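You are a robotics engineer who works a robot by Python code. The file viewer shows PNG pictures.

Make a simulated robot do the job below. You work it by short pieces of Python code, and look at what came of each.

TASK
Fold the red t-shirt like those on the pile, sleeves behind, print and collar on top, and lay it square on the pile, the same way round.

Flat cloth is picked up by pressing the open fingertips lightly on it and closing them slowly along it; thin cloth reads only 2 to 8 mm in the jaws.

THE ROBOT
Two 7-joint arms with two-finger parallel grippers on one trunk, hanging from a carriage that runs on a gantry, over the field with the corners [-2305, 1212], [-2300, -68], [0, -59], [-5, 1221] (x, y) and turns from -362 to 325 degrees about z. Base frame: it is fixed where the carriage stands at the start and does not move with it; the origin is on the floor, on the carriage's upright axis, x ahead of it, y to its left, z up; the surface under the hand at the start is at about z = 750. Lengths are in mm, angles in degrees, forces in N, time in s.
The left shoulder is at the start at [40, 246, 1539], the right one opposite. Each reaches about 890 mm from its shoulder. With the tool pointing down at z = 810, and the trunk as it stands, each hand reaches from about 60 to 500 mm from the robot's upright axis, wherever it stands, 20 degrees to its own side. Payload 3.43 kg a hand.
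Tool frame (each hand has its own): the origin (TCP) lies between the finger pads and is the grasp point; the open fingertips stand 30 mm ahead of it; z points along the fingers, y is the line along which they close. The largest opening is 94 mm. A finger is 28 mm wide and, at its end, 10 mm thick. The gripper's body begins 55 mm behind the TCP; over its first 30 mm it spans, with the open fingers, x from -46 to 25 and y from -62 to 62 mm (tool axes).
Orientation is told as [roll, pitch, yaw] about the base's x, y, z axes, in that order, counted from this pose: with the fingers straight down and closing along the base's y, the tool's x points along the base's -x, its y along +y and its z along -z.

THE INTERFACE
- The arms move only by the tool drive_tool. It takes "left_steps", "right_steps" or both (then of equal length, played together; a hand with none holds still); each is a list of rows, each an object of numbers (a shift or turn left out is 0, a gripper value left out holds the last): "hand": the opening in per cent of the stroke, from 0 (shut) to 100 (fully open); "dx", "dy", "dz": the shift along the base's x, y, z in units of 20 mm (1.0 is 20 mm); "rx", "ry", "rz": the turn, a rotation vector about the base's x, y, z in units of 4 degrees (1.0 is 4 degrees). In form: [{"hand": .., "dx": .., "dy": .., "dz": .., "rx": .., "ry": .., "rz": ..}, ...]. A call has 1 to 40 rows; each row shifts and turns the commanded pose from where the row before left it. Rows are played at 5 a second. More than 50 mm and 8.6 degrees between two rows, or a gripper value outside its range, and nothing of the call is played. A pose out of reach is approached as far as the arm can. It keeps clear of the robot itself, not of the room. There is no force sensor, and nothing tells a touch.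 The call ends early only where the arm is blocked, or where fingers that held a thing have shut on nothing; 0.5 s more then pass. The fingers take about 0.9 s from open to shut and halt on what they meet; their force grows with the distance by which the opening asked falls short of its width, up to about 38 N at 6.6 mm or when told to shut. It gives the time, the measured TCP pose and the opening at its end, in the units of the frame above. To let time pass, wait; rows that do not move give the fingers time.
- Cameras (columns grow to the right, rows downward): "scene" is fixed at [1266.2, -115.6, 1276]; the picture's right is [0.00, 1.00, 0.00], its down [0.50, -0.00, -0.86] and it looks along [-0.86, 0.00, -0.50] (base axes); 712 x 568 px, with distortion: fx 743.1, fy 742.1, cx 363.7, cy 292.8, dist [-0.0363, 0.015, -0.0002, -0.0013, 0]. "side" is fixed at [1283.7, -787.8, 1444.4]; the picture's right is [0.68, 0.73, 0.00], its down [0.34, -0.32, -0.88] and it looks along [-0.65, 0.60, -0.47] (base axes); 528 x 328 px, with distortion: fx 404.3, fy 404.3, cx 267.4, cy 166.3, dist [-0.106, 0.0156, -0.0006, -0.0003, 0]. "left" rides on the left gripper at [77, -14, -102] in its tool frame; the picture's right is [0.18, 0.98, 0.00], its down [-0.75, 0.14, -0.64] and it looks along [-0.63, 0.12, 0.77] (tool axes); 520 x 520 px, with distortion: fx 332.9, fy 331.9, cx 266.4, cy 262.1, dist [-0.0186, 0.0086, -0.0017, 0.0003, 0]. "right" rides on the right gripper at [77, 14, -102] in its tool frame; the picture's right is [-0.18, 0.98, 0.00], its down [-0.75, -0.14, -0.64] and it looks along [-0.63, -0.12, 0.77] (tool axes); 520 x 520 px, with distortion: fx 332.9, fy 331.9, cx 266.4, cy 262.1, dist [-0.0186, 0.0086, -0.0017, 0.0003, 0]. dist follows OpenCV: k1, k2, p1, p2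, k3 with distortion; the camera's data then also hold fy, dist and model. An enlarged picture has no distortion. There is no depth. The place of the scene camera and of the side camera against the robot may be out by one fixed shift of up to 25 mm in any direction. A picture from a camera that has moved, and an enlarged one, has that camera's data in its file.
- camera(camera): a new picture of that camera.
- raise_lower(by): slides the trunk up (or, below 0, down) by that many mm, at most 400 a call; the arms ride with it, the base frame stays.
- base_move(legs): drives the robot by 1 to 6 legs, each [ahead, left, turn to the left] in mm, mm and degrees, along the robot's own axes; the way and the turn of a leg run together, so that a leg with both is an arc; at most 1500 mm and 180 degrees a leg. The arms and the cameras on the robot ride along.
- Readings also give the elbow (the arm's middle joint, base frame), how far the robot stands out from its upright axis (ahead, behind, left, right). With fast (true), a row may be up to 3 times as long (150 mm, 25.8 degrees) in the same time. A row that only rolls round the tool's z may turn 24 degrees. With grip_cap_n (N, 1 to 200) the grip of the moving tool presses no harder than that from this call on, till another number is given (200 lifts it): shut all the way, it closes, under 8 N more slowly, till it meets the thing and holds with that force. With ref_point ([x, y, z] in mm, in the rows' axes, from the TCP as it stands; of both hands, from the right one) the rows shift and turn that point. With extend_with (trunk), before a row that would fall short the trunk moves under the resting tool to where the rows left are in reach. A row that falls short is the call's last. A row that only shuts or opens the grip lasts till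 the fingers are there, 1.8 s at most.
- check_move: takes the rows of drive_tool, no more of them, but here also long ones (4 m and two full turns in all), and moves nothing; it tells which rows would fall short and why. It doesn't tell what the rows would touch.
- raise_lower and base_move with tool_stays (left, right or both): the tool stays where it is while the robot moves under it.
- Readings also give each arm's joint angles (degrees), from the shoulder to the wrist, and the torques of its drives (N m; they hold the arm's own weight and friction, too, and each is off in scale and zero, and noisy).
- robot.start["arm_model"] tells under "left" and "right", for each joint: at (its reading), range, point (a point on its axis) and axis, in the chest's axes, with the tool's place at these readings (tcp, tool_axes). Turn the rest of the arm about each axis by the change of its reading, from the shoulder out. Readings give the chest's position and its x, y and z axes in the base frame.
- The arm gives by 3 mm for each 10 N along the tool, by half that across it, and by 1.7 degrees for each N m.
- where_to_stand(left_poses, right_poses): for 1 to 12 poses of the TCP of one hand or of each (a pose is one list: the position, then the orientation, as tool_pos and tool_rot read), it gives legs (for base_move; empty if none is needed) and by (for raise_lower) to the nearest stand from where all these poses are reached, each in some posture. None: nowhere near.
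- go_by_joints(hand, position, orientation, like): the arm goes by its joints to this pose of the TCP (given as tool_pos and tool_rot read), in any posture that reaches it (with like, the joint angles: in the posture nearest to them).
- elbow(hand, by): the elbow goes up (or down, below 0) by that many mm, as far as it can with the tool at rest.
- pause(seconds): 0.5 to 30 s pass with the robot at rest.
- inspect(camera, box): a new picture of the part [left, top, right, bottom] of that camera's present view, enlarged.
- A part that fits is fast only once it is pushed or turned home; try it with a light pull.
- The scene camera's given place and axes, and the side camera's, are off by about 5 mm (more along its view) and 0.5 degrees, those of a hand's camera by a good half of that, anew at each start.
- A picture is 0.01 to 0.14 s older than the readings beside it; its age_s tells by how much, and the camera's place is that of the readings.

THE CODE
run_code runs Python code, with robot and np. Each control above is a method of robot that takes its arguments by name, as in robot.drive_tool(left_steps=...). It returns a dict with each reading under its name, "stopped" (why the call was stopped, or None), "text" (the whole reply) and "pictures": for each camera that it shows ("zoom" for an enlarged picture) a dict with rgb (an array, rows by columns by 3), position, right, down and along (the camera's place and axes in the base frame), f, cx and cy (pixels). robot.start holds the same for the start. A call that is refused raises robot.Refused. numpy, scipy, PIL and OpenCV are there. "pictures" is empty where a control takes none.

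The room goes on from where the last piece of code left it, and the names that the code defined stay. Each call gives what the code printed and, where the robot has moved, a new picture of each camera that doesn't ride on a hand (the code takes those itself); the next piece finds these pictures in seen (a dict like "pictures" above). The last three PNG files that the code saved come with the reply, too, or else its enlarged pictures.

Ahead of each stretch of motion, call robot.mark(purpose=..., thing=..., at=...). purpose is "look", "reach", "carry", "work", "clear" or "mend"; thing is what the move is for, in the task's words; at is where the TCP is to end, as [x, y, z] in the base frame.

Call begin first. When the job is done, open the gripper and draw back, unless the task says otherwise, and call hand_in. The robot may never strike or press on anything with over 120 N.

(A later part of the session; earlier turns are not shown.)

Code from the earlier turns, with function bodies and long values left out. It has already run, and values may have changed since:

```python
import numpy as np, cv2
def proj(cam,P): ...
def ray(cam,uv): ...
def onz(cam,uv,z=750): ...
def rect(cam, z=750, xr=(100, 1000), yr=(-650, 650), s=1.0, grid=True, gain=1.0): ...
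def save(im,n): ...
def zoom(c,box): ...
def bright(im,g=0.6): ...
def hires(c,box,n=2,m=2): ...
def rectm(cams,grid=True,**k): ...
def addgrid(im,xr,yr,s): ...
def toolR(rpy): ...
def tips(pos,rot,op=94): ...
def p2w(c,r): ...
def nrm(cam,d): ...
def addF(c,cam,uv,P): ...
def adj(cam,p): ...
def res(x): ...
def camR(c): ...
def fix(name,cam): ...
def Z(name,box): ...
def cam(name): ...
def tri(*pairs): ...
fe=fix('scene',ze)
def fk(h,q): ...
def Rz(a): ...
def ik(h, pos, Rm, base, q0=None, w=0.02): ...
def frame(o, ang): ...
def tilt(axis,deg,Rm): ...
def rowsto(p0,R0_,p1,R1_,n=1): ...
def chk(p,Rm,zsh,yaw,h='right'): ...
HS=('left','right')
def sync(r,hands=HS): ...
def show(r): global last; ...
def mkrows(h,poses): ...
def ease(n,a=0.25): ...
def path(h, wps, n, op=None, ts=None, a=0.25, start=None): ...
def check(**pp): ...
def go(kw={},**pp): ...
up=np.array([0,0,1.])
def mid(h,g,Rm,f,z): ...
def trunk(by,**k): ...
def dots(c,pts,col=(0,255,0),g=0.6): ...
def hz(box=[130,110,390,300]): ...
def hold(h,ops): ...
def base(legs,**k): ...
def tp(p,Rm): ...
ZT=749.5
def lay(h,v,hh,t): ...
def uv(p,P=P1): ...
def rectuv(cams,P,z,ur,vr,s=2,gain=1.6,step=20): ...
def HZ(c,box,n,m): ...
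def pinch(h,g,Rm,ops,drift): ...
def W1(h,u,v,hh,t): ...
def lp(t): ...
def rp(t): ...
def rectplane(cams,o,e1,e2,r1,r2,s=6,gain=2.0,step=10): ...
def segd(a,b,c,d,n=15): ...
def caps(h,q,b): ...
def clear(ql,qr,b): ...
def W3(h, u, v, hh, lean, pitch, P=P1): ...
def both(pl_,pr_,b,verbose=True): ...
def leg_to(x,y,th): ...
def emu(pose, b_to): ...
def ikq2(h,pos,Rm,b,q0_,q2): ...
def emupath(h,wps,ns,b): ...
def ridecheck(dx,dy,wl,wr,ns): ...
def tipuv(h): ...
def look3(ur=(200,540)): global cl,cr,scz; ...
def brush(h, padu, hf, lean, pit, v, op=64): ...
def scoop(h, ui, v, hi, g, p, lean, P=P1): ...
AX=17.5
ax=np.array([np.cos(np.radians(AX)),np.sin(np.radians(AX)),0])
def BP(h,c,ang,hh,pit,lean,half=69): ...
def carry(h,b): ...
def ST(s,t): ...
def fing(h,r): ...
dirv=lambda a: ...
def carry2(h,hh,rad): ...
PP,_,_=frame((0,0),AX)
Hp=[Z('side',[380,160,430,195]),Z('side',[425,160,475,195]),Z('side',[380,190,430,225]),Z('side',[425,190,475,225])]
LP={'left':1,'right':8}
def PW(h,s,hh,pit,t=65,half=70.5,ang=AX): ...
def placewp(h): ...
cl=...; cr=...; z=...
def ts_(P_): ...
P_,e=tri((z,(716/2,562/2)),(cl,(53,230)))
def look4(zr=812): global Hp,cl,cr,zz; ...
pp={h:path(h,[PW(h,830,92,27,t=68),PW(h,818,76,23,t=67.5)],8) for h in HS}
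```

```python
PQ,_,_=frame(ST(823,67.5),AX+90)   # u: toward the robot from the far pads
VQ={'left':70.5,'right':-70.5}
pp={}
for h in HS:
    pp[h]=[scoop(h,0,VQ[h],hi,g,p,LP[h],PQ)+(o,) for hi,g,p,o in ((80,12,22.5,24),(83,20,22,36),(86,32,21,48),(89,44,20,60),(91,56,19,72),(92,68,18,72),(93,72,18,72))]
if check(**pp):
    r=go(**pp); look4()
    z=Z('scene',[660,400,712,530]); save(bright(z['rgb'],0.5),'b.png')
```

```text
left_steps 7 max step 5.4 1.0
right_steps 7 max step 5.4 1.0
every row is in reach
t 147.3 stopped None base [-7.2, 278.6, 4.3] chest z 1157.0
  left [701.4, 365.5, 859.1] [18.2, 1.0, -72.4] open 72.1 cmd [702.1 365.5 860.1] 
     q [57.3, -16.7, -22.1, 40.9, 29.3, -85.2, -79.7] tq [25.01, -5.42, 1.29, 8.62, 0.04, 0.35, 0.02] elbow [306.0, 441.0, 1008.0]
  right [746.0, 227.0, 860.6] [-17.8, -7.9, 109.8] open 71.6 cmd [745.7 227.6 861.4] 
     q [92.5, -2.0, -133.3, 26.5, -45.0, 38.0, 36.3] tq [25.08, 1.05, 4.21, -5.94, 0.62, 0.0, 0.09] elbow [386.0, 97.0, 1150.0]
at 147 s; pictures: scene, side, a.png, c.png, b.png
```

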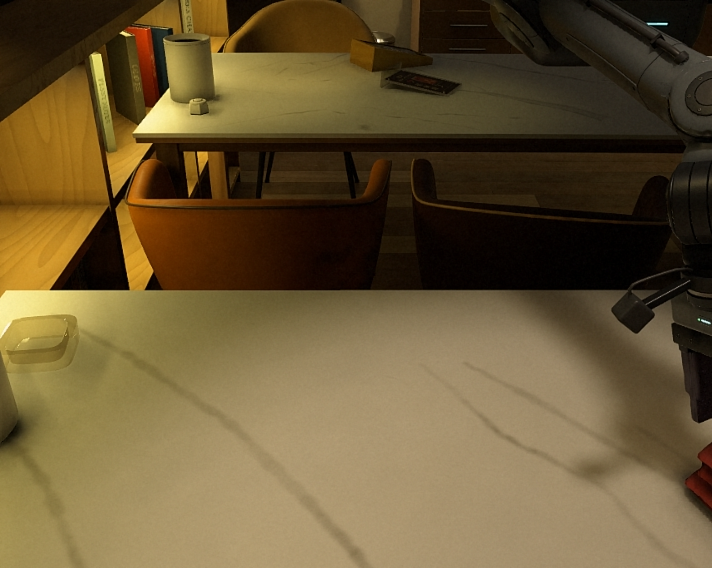

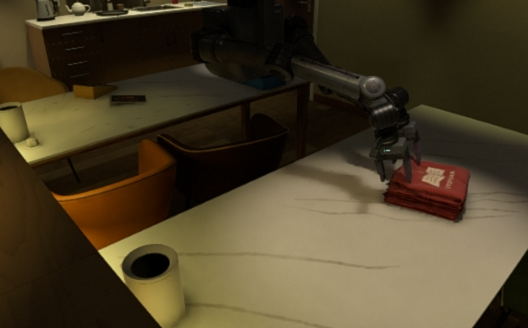

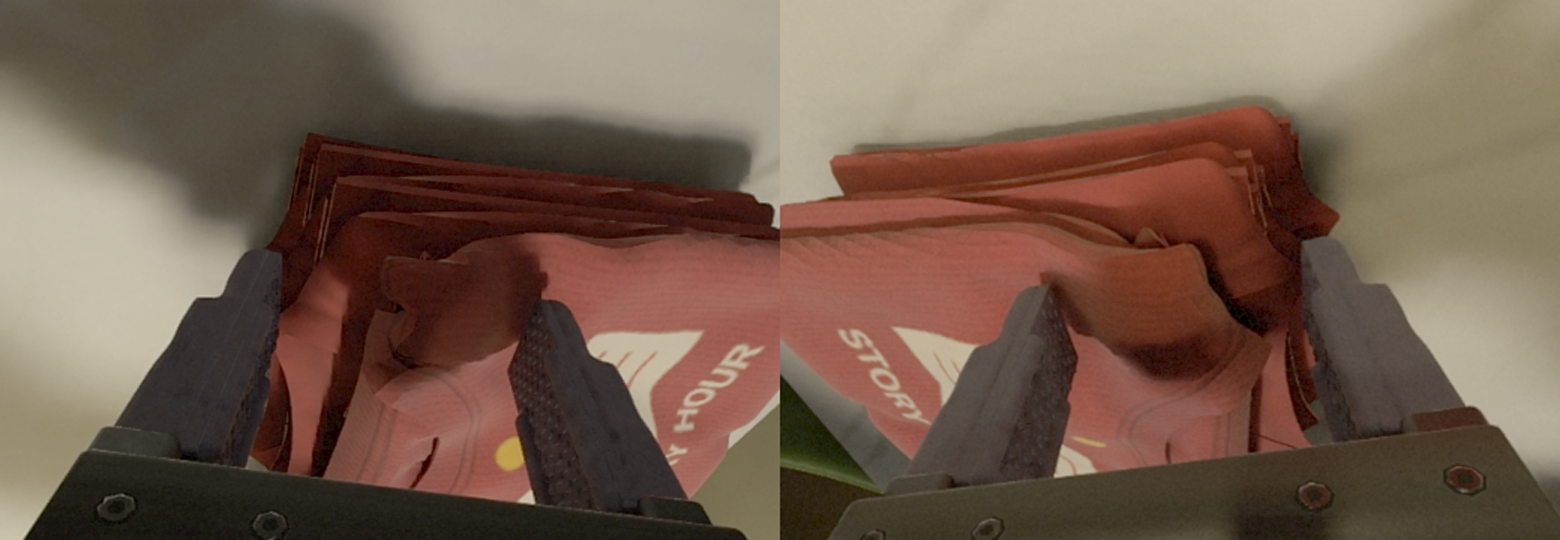

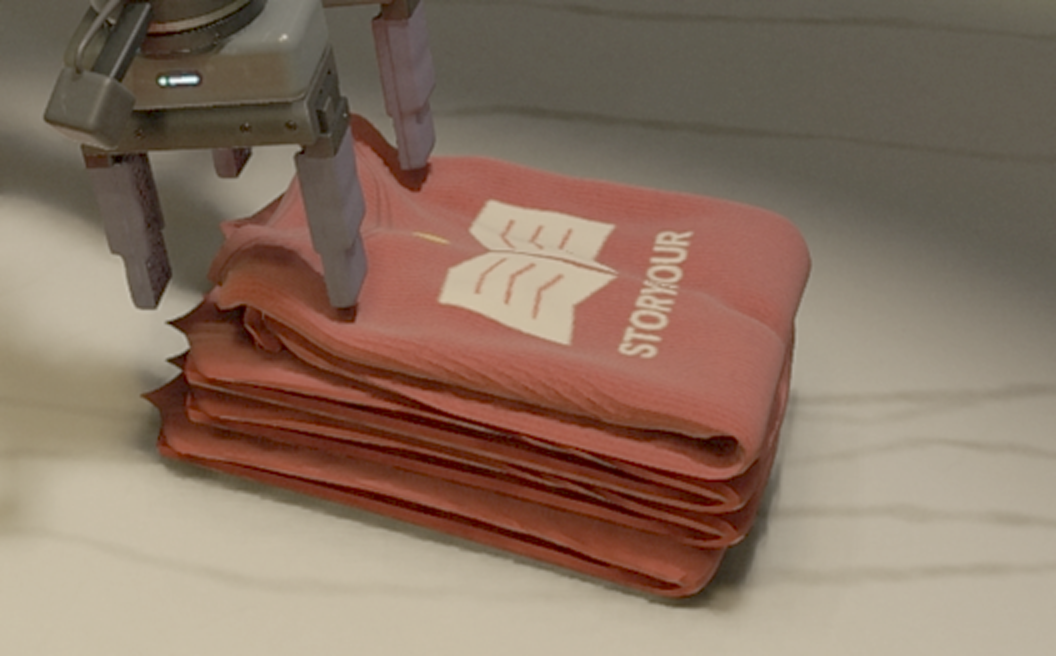

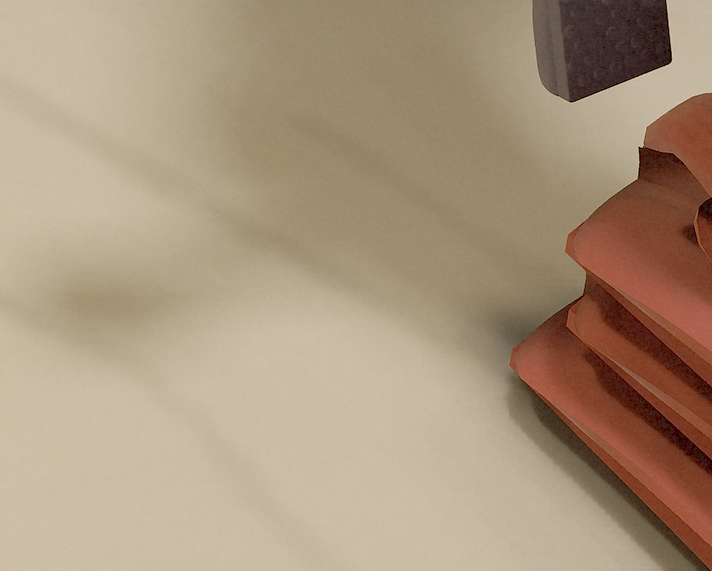

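```python
pp={h:path(h,[scoop(h,14,VQ[h]*0.97,84,72,15,LP[h]*0.8,PQ),scoop(h,32,VQ[h]*0.97,77,72,11,LP[h]*0.6,PQ),scoop(h,56,VQ[h]*0.97,72,72,8,LP[h]*0.5,PQ),scoop(h,72,VQ[h],84,72,8,LP[h]*0.5,PQ),scoop(h,76,VQ[h],135,72,16,LP[h]*0.5,PQ)],16,ts=[0.14,0.34,0.62,0.78,1],a=0.1) for h in HS}
if check(**pp):
    robot.mark(purpose='work',thing='red t-shirt, smooth the shoulders',at=[float(v) for v in pp['right'][-1][0]])
    r=go(**pp); look4()
    z=Z('scene',[660,400,712,530]); save(bright(z['rgb'],0.5),'b.png')
```

```text
left_steps 16 max step 15.7 2.4
right_steps 16 max step 15.7 2.4
every row is in reach
t 150.9 stopped None base [-7.2, 278.6, 4.3] chest z 1157.3
  left [629.7, 342.7, 902.4] [16.3, 0.5, -72.5] open 72.1 cmd [630.1 343.1 903.5] 
     q [50.3, -9.7, -37.5, 66.6, 40.0, -106.0, -80.6] tq [22.07, -5.32, 3.48, 8.09, -0.02, 0.18, -0.04] elbow [288.0, 472.0, 965.0]
  right [672.8, 206.8, 903.0] [-15.8, -3.9, 108.4] open 71.6 cmd [673.1 206.9 904.3] 
     q [104.4, 15.3, -120.5, 65.2, -55.6, 16.6, 42.1] tq [22.81, 1.1, 8.89, -4.03, 0.45, -0.07, 0.05] elbow [382.0, -2.0, 1225.0]
at 151 s; pictures: scene, side, a.png, c.png, b.png
```

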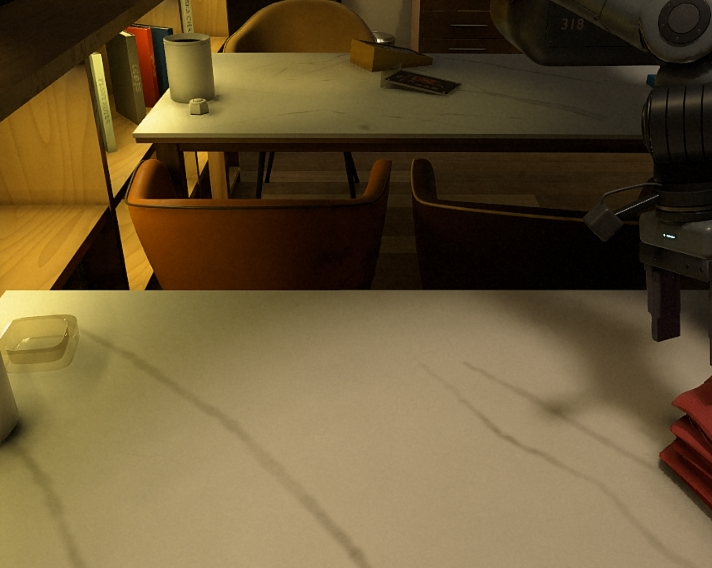

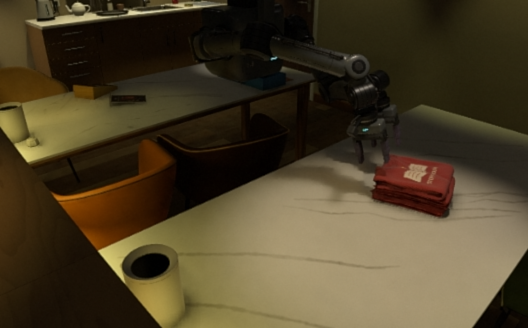

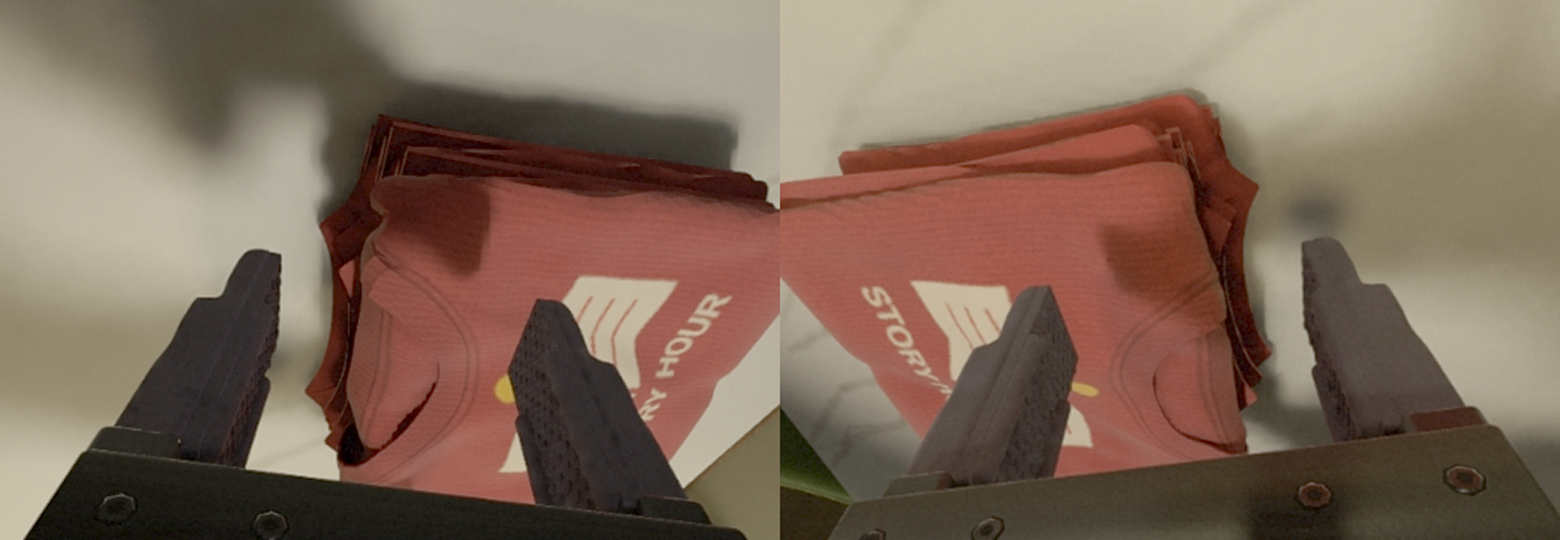

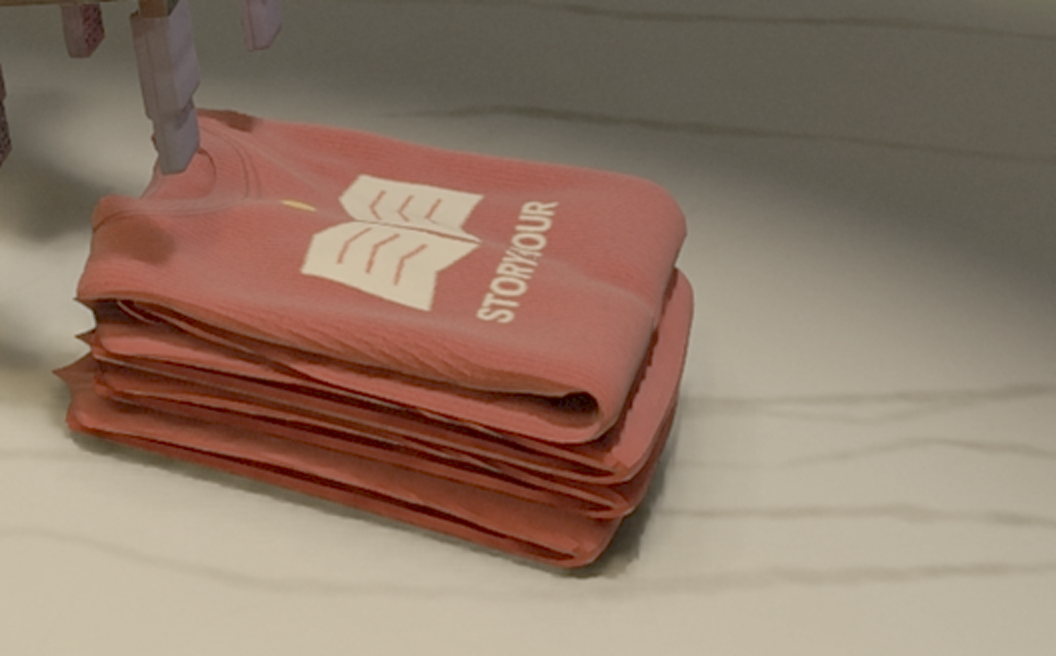

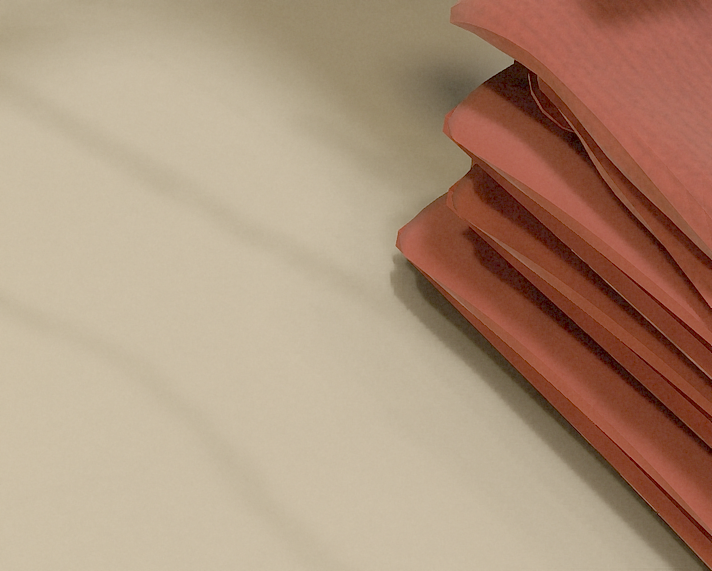

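```python
zb=Z('scene',[640,370,712,500]); save(bright(zb['rgb'],0.5),'b.png')
print('bottom shoulder corner before',onz(fe,[[544,339]],764.6),'now',onz(z,[[399,231]],764.6))
a0=onz(fe,[[542,360]],760); a1=onz(z,[[397,246]],760); print(uv(a0,PP),uv(a1,PP),np.linalg.norm(a1-a0))
Hq=[Z('side',[365,148,415,183]),Z('side',[410,148,465,183]),Z('side',[365,180,415,222]),Z('side',[410,180,465,222])]
save(np.hstack([rectuv(Hp,PP,752,(-60,120),(690,1020),s=2.4,gain=2),rectuv(Hq,PP,752,(-60,120),(690,1020),s=2.4,gain=2),rectuv(Hq,PP,835,(-90,200),(690,1020),s=2.4,gain=2)]),'a.png')
save(np.hstack([rectuv([c],PP,828,(-80,210),(690,1000),s=2.5,gain=1.8) for c in (cl,cr)]),'c.png')
```

```text
bottom shoulder corner before [[742.7 202.7 764.6]] now [[705.  190.7 764.6]]
[[-29.6 769.8]] [[-29.7 730. ]] 39.87994483446536
at 151 s; pictures: b.png, a.png, c.png
```

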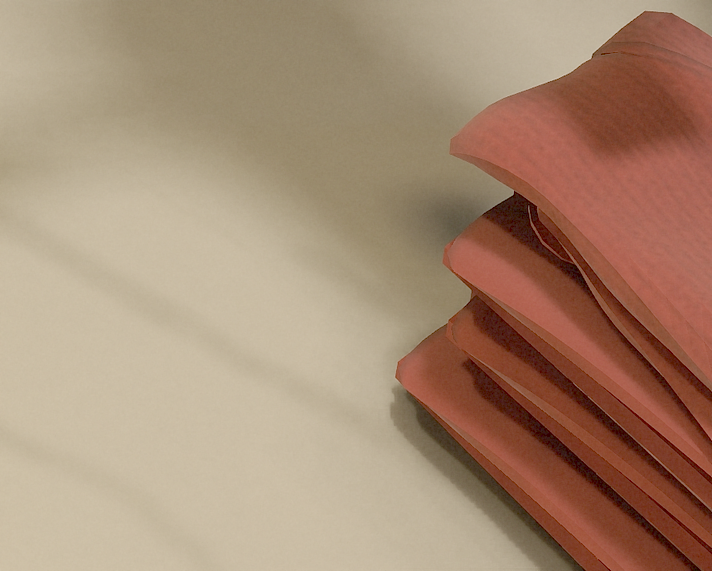

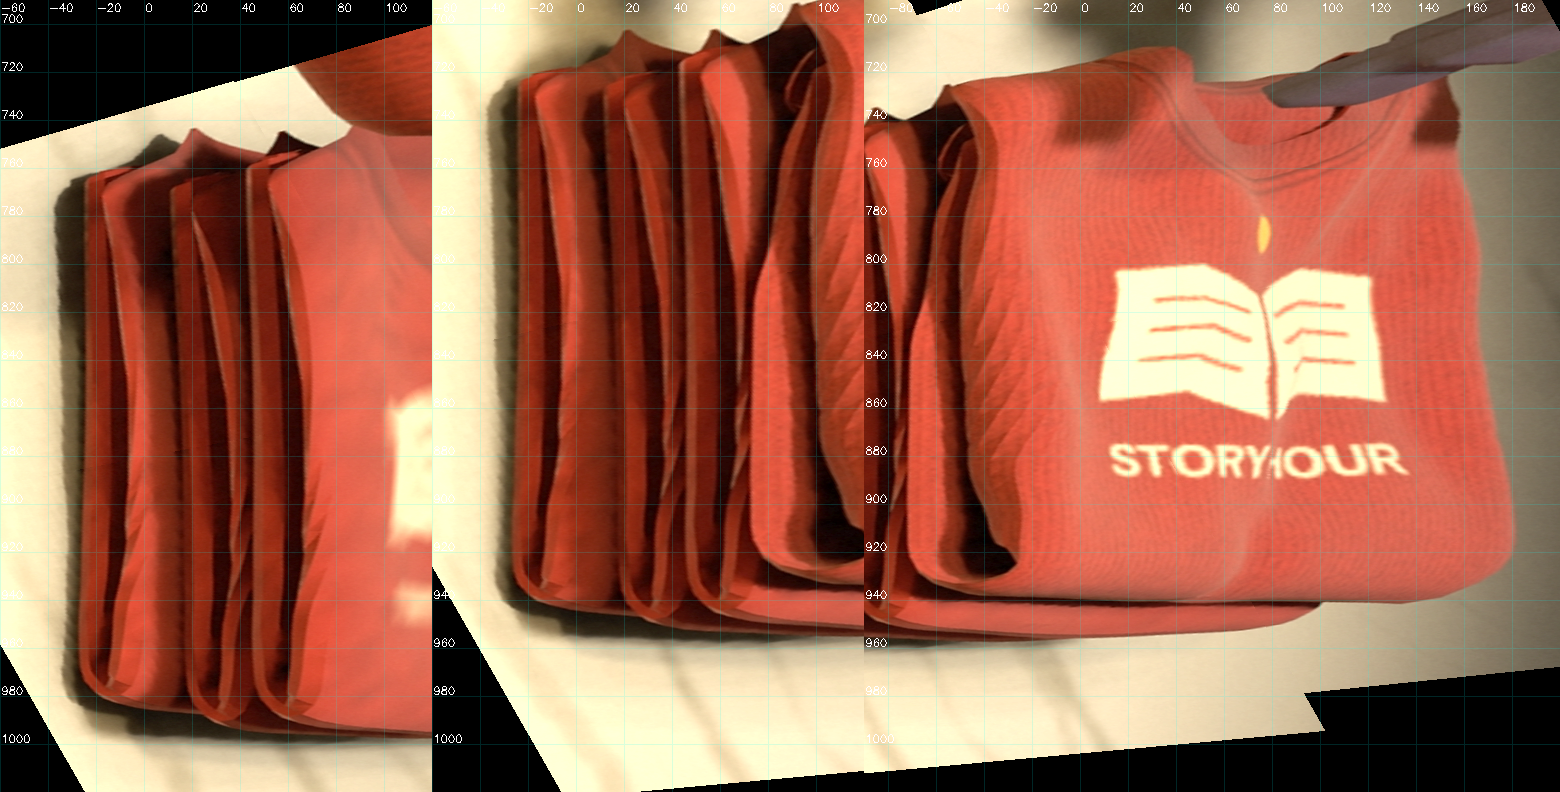

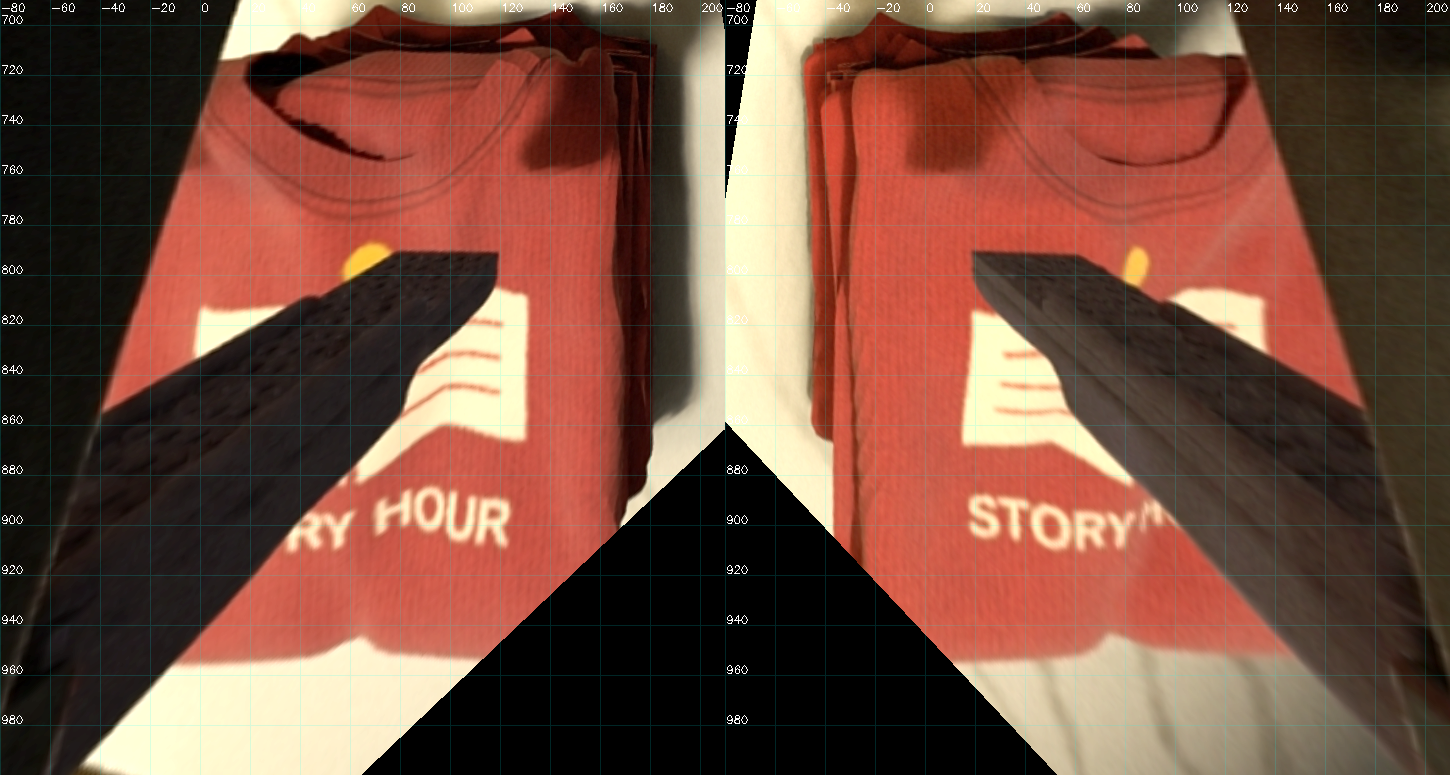

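```python
def fromrect(camx,P,z,tt,ss): return proj(camx,P(tt,ss,z)[None])[0]
sdq=dict(zz)
def R_side(c,r): return (zz,fromrect(zz,PP,835,-90+(c-864)/2.4,690+r/2.4))
def R_l(c,r): return (cl,fromrect(cl,PP,828,-80+c/2.5,690+r/2.5))
def R_r(c,r): return (cr,fromrect(cr,PP,828,-80+(c-725)/2.5,690+r/2.5))
pts={'dot':(R_side(1264,234),R_r(1136,266)),'book near-right':(R_side(1117,270),R_r(973,311),R_l(200,309)),'book far-right':(R_side(1099,401),R_r(963,443)),
'book near-left':(R_side(1372,277),R_l(527,295),R_r(1264,299)),'book far-left':(R_side(1386,402),R_l(526,441)),'S':(R_side(1124,459),R_r(984,516)),'R':(R_side(1395,459),R_l(492,520)),'Y':(R_side(1258,460),R_r(1118,528),R_l(338,530)),'H':(R_side(1278,465),R_l(386,512)),
'notch':(R_l(360,637),R_r(1112,634))}
for k,v in pts.items():
    P_,e=tri(*v); print(k,ts_(P_),e)
save(rectplane([zz],PP(-30,0,ZT),ax,up,(690,980),(-10,130),s=4,gain=2.2),'a.png')
```

```text
dot (array([ 73.9, 788.3]), np.float64(87.7)) [0.7, 0.7]
book near-right (array([ 12.1, 804.2]), np.float64(88.3)) [1.4, 1.0, 0.5]
book far-right (array([  9.9, 857.2]), np.float64(85.4)) [1.0, 1.0]
book near-left (array([131.4, 805.5]), np.float64(81.3)) [1.4, 0.7, 1.3]
book far-left (array([133. , 857.9]), np.float64(83.9)) [1.3, 1.3]
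S (array([ 16.3, 881.8]), np.float64(87.7)) [1.0, 1.0]
R (array([123.2, 882. ]), np.float64(89.6)) [0.2, 0.2]
Y (array([ 65.7, 883.6]), np.float64(90.3)) [1.4, 0.7, 1.2]
H (array([ 80.9, 883.8]), np.float64(86.3)) [0.0, 0.0]
notch (array([ 69.3, 934.4]), np.float64(84.3)) [0.3, 0.3]
at 151 s; pictures: a.png
```

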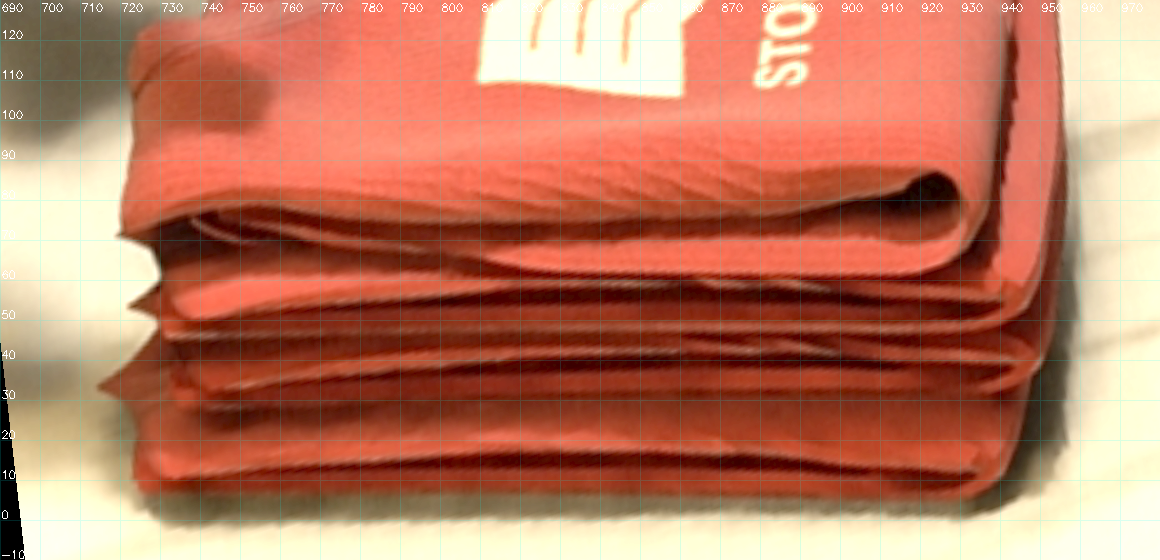

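```python
LP={'left':0,'right':2}
pp={h:path(h,[PW(h,688,92,25,t=67,half=72),PW(h,686,42,31,t=67,half=72),PW(h,696,28,32,t=67,half=72)],10,op=0,ts=[0.4,0.82,1]) for h in HS}
for h in HS: pp[h]+=path(h,[PW(h,735,28,32,t=67,half=72)],8,start=pp[h][-1][:2],a=0.1)
def pilepos():
    zq=Z('scene',[660,400,712,530]); save(bright(zq['rgb'],0.5),'b.png'); return zq
if check(**pp):
    robot.mark(purpose='mend',thing='pile, back to its place',at=[float(v) for v in pp['right'][-1][0]])
    r=go(**pp); look4(); zq=pilepos()
    save(rectplane([zz],PP(-30,0,ZT),ax,up,(690,1020),(-10,130),s=4,gain=2.2),'a.png')
```

```text
left_steps 18 max step 16.3 2.7
right_steps 18 max step 16.3 2.8
every row is in reach
t 155.0 stopped None base [-7.2, 278.6, 4.3] chest z 1157.6
  left [643.5, 348.7, 801.9] [32.1, 0.0, -72.5] open 0.4 cmd [644.  348.8 802.9] 
     q [38.2, -8.1, -40.8, 66.7, 39.6, -79.3, -76.3] tq [20.66, -7.32, 3.08, 8.23, 0.07, 0.72, 0.03] elbow [242.0, 477.0, 911.0]
  right [687.1, 210.5, 802.0] [-31.6, -2.1, 108.5] open 0.0 cmd [687.6 210.5 802.9] 
     q [92.5, 20.3, -120.5, 71.7, -36.9, -7.9, 40.8] tq [21.98, 0.89, 9.56, -2.65, 0.95, -0.31, 0.04] elbow [385.0, -30.0, 1156.0]
at 155 s; pictures: scene, side, c.png, b.png, a.png
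```

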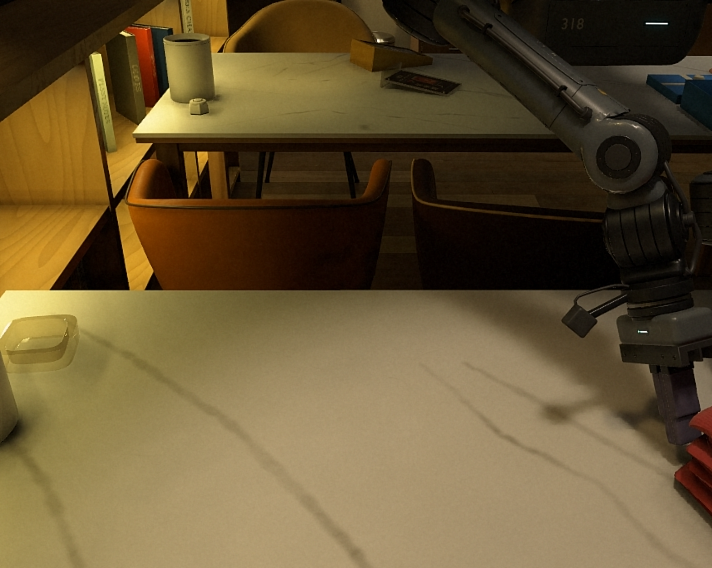

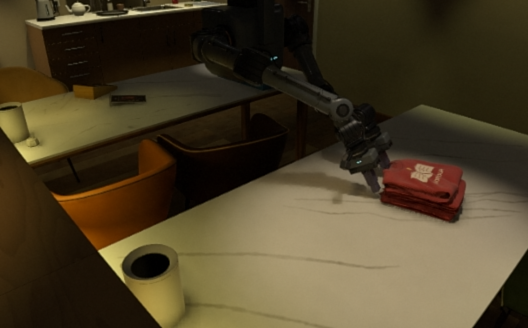

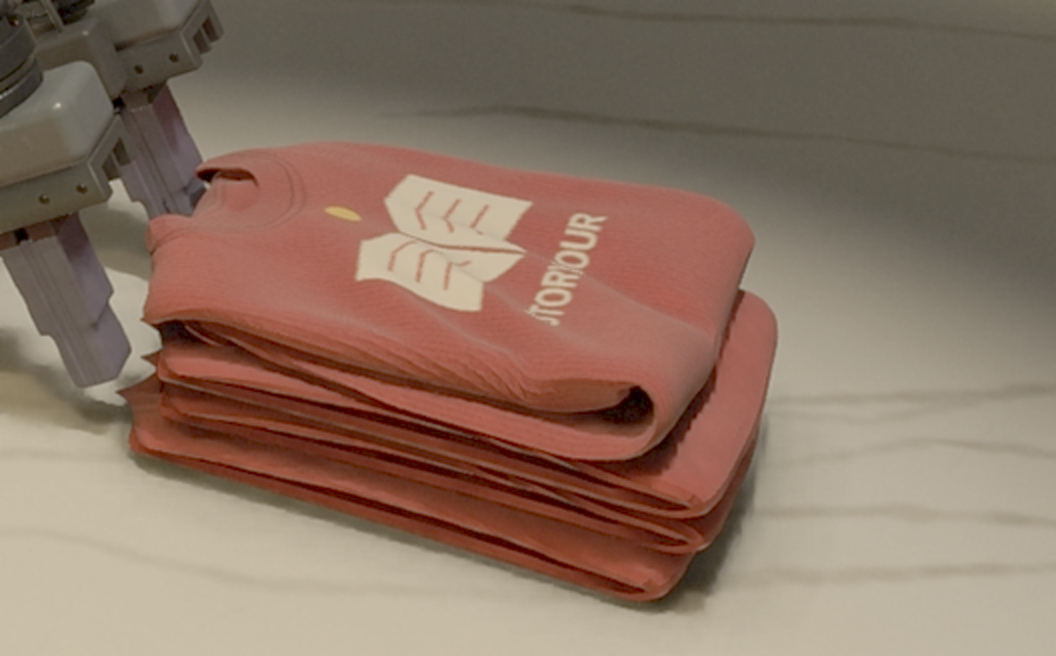

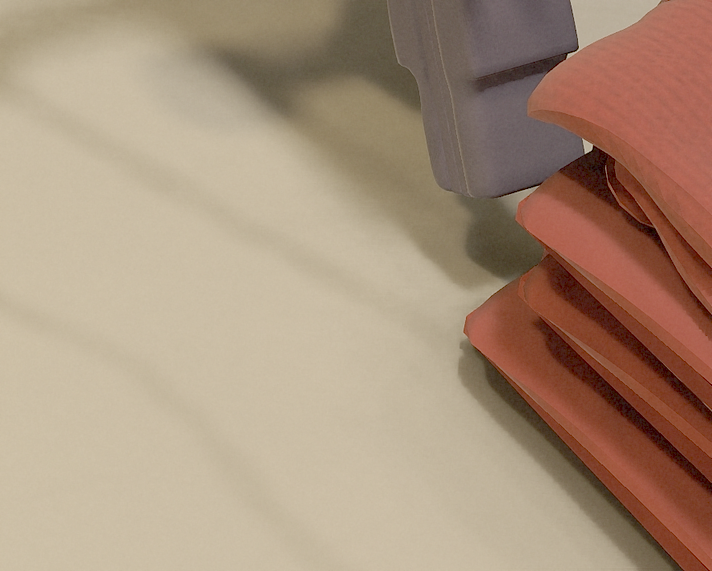

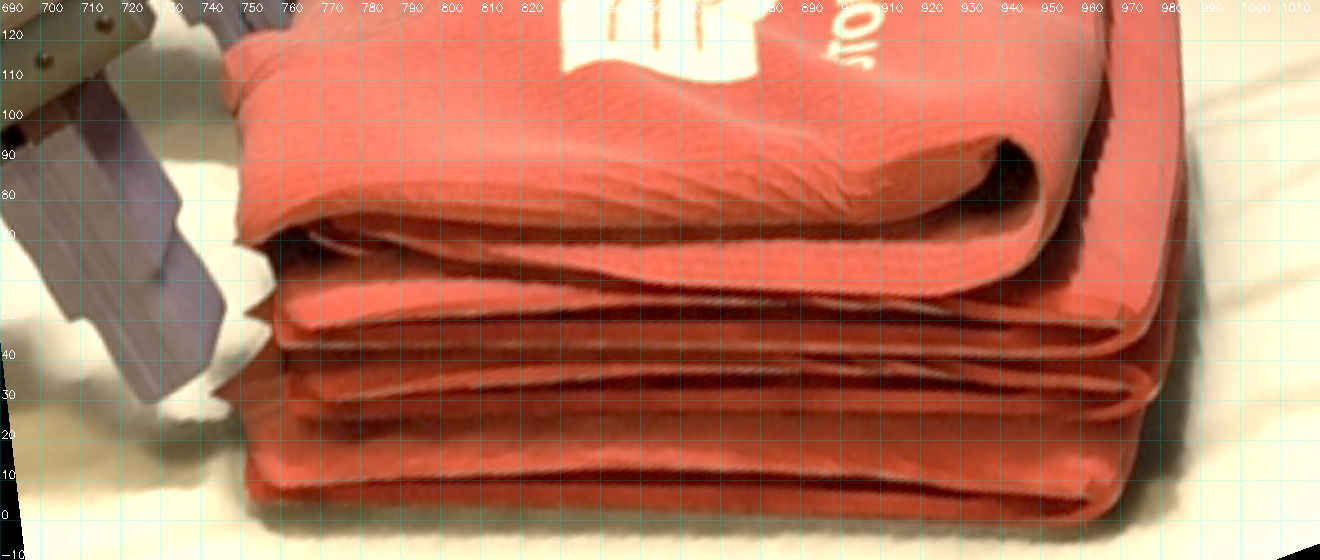

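```python
a1=onz(zq,[[464,334]],760); print('bottom shoulder corner',uv(a0,PP),uv(a1,PP))
Hq=[Z('side',[372,150,422,185]),Z('side',[417,150,472,185]),Z('side',[372,182,422,226]),Z('side',[417,182,472,226])]
save(np.hstack([rectuv(Hq,PP,752,(-60,120),(690,1020),s=2.4,gain=2),rectuv(Hq,PP,808,(-90,200),(690,1020),s=2.4,gain=2)]),'a.png')
save(cv2.resize(bright(np.hstack([cl['rgb'][:360],cr['rgb'][:360]]),0.55),None,fx=1.5,fy=1.5,interpolation=cv2.INTER_CUBIC),'c.png')
save(cv2.resize(bright(Z('side',[420,160,480,215])['rgb'],0.55),None,fx=2,fy=2,interpolation=cv2.INTER_CUBIC),'b.png')
```

```text
bottom shoulder corner [[-29.6 769.8]] [[-33.4 758.8]]
at 155 s; pictures: a.png, c.png, b.png
```

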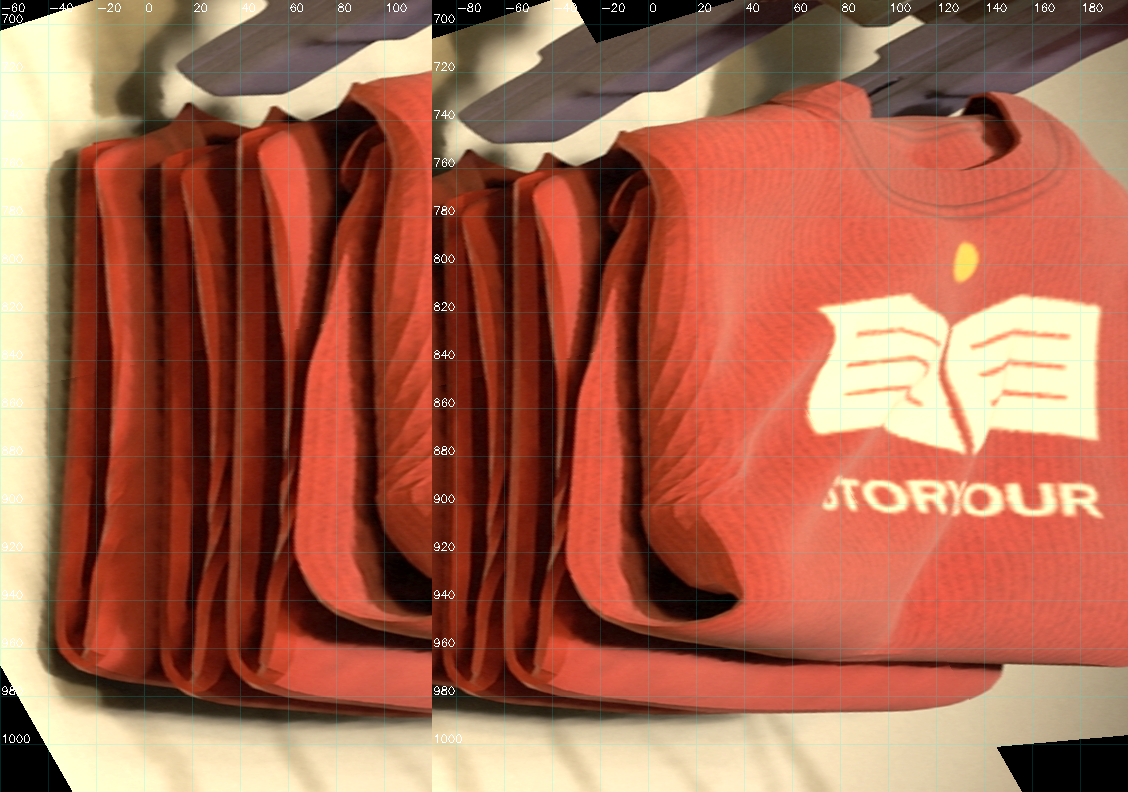

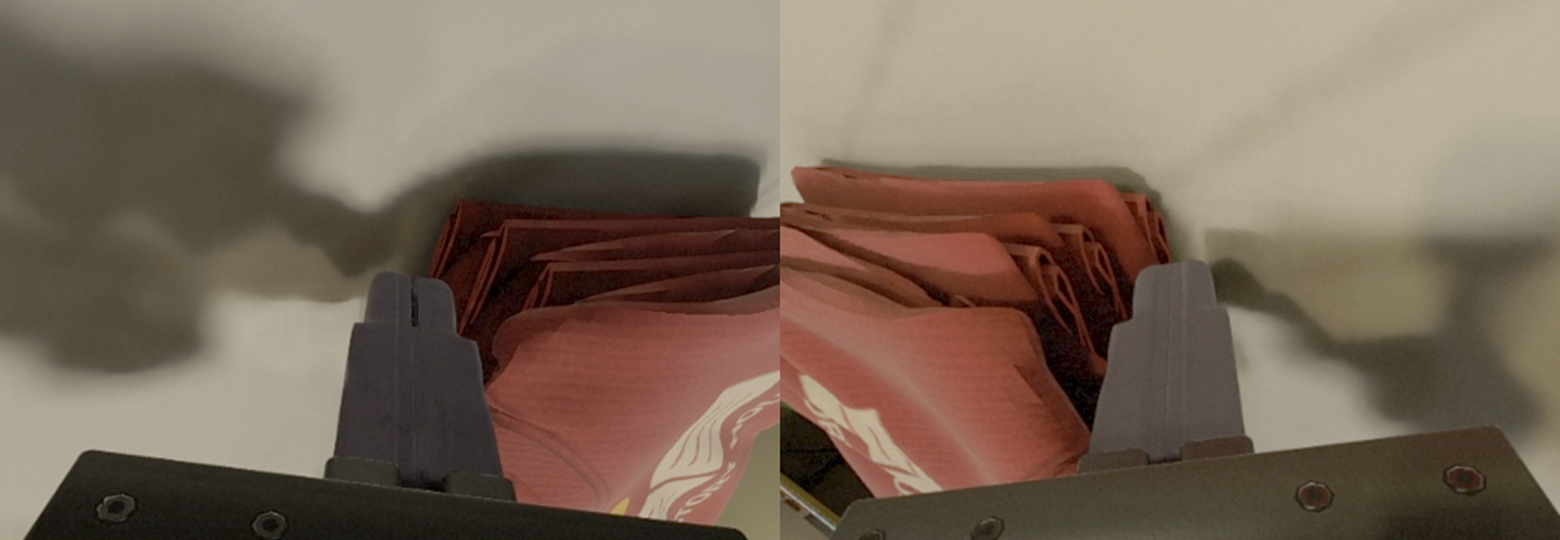

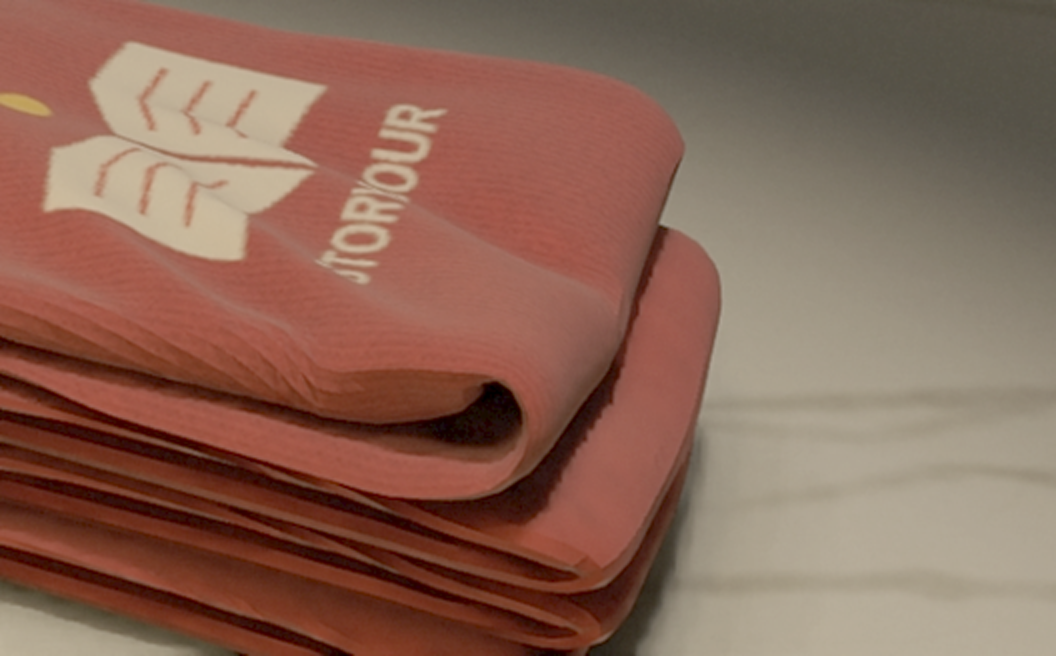

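```python
pp={h:path(h,[PW(h,712,36,31,t=67,half=72),PW(h,700,90,27,t=67,half=74),PW(h,712,160,24,t=67,half=80)],10,ts=[0.25,0.6,1]) for h in HS}
if check(**pp):
    robot.mark(purpose='clear',thing='pile',at=[float(v) for v in pp['right'][-1][0]])
    r=go(**pp); look4()
    Hq=[Z('side',[372,150,422,185]),Z('side',[417,150,472,185]),Z('side',[372,182,422,226]),Z('side',[417,182,472,226])]
    save(np.hstack([rectuv(c,PP,835,(-70,200),(700,1010),s=2.2,gain=1.9) for c in ([cl],[cr],Hq)]),'b.png')
```

```text
left_steps 10 max step 22.5 1.4
right_steps 10 max step 22.5 1.4
every row is in reach
t 157.4 stopped None base [-7.2, 278.6, 4.3] chest z 1157.6
  left [622.7, 350.4, 936.7] [24.1, 0.2, -72.7] open 0.4 cmd [623.2 350.6 936.9] 
     q [50.2, -4.3, -43.2, 77.1, 39.8, -107.2, -76.5] tq [21.85, -4.77, 5.11, 7.11, 0.03, 0.32, -0.04] elbow [288.0, 502.0, 960.0]
  right [671.1, 197.5, 935.2] [-23.9, -2.2, 108.3] open 0.0 cmd [671.6 197.  936.9] 
     q [107.2, 22.3, -116.8, 76.4, -54.5, 5.6, 44.3] tq [21.95, 0.93, 10.0, -3.42, 0.57, -0.43, 0.11] elbow [372.0, -42.0, 1240.0]
at 157 s; pictures: scene, side, a.png, c.png, b.png
```

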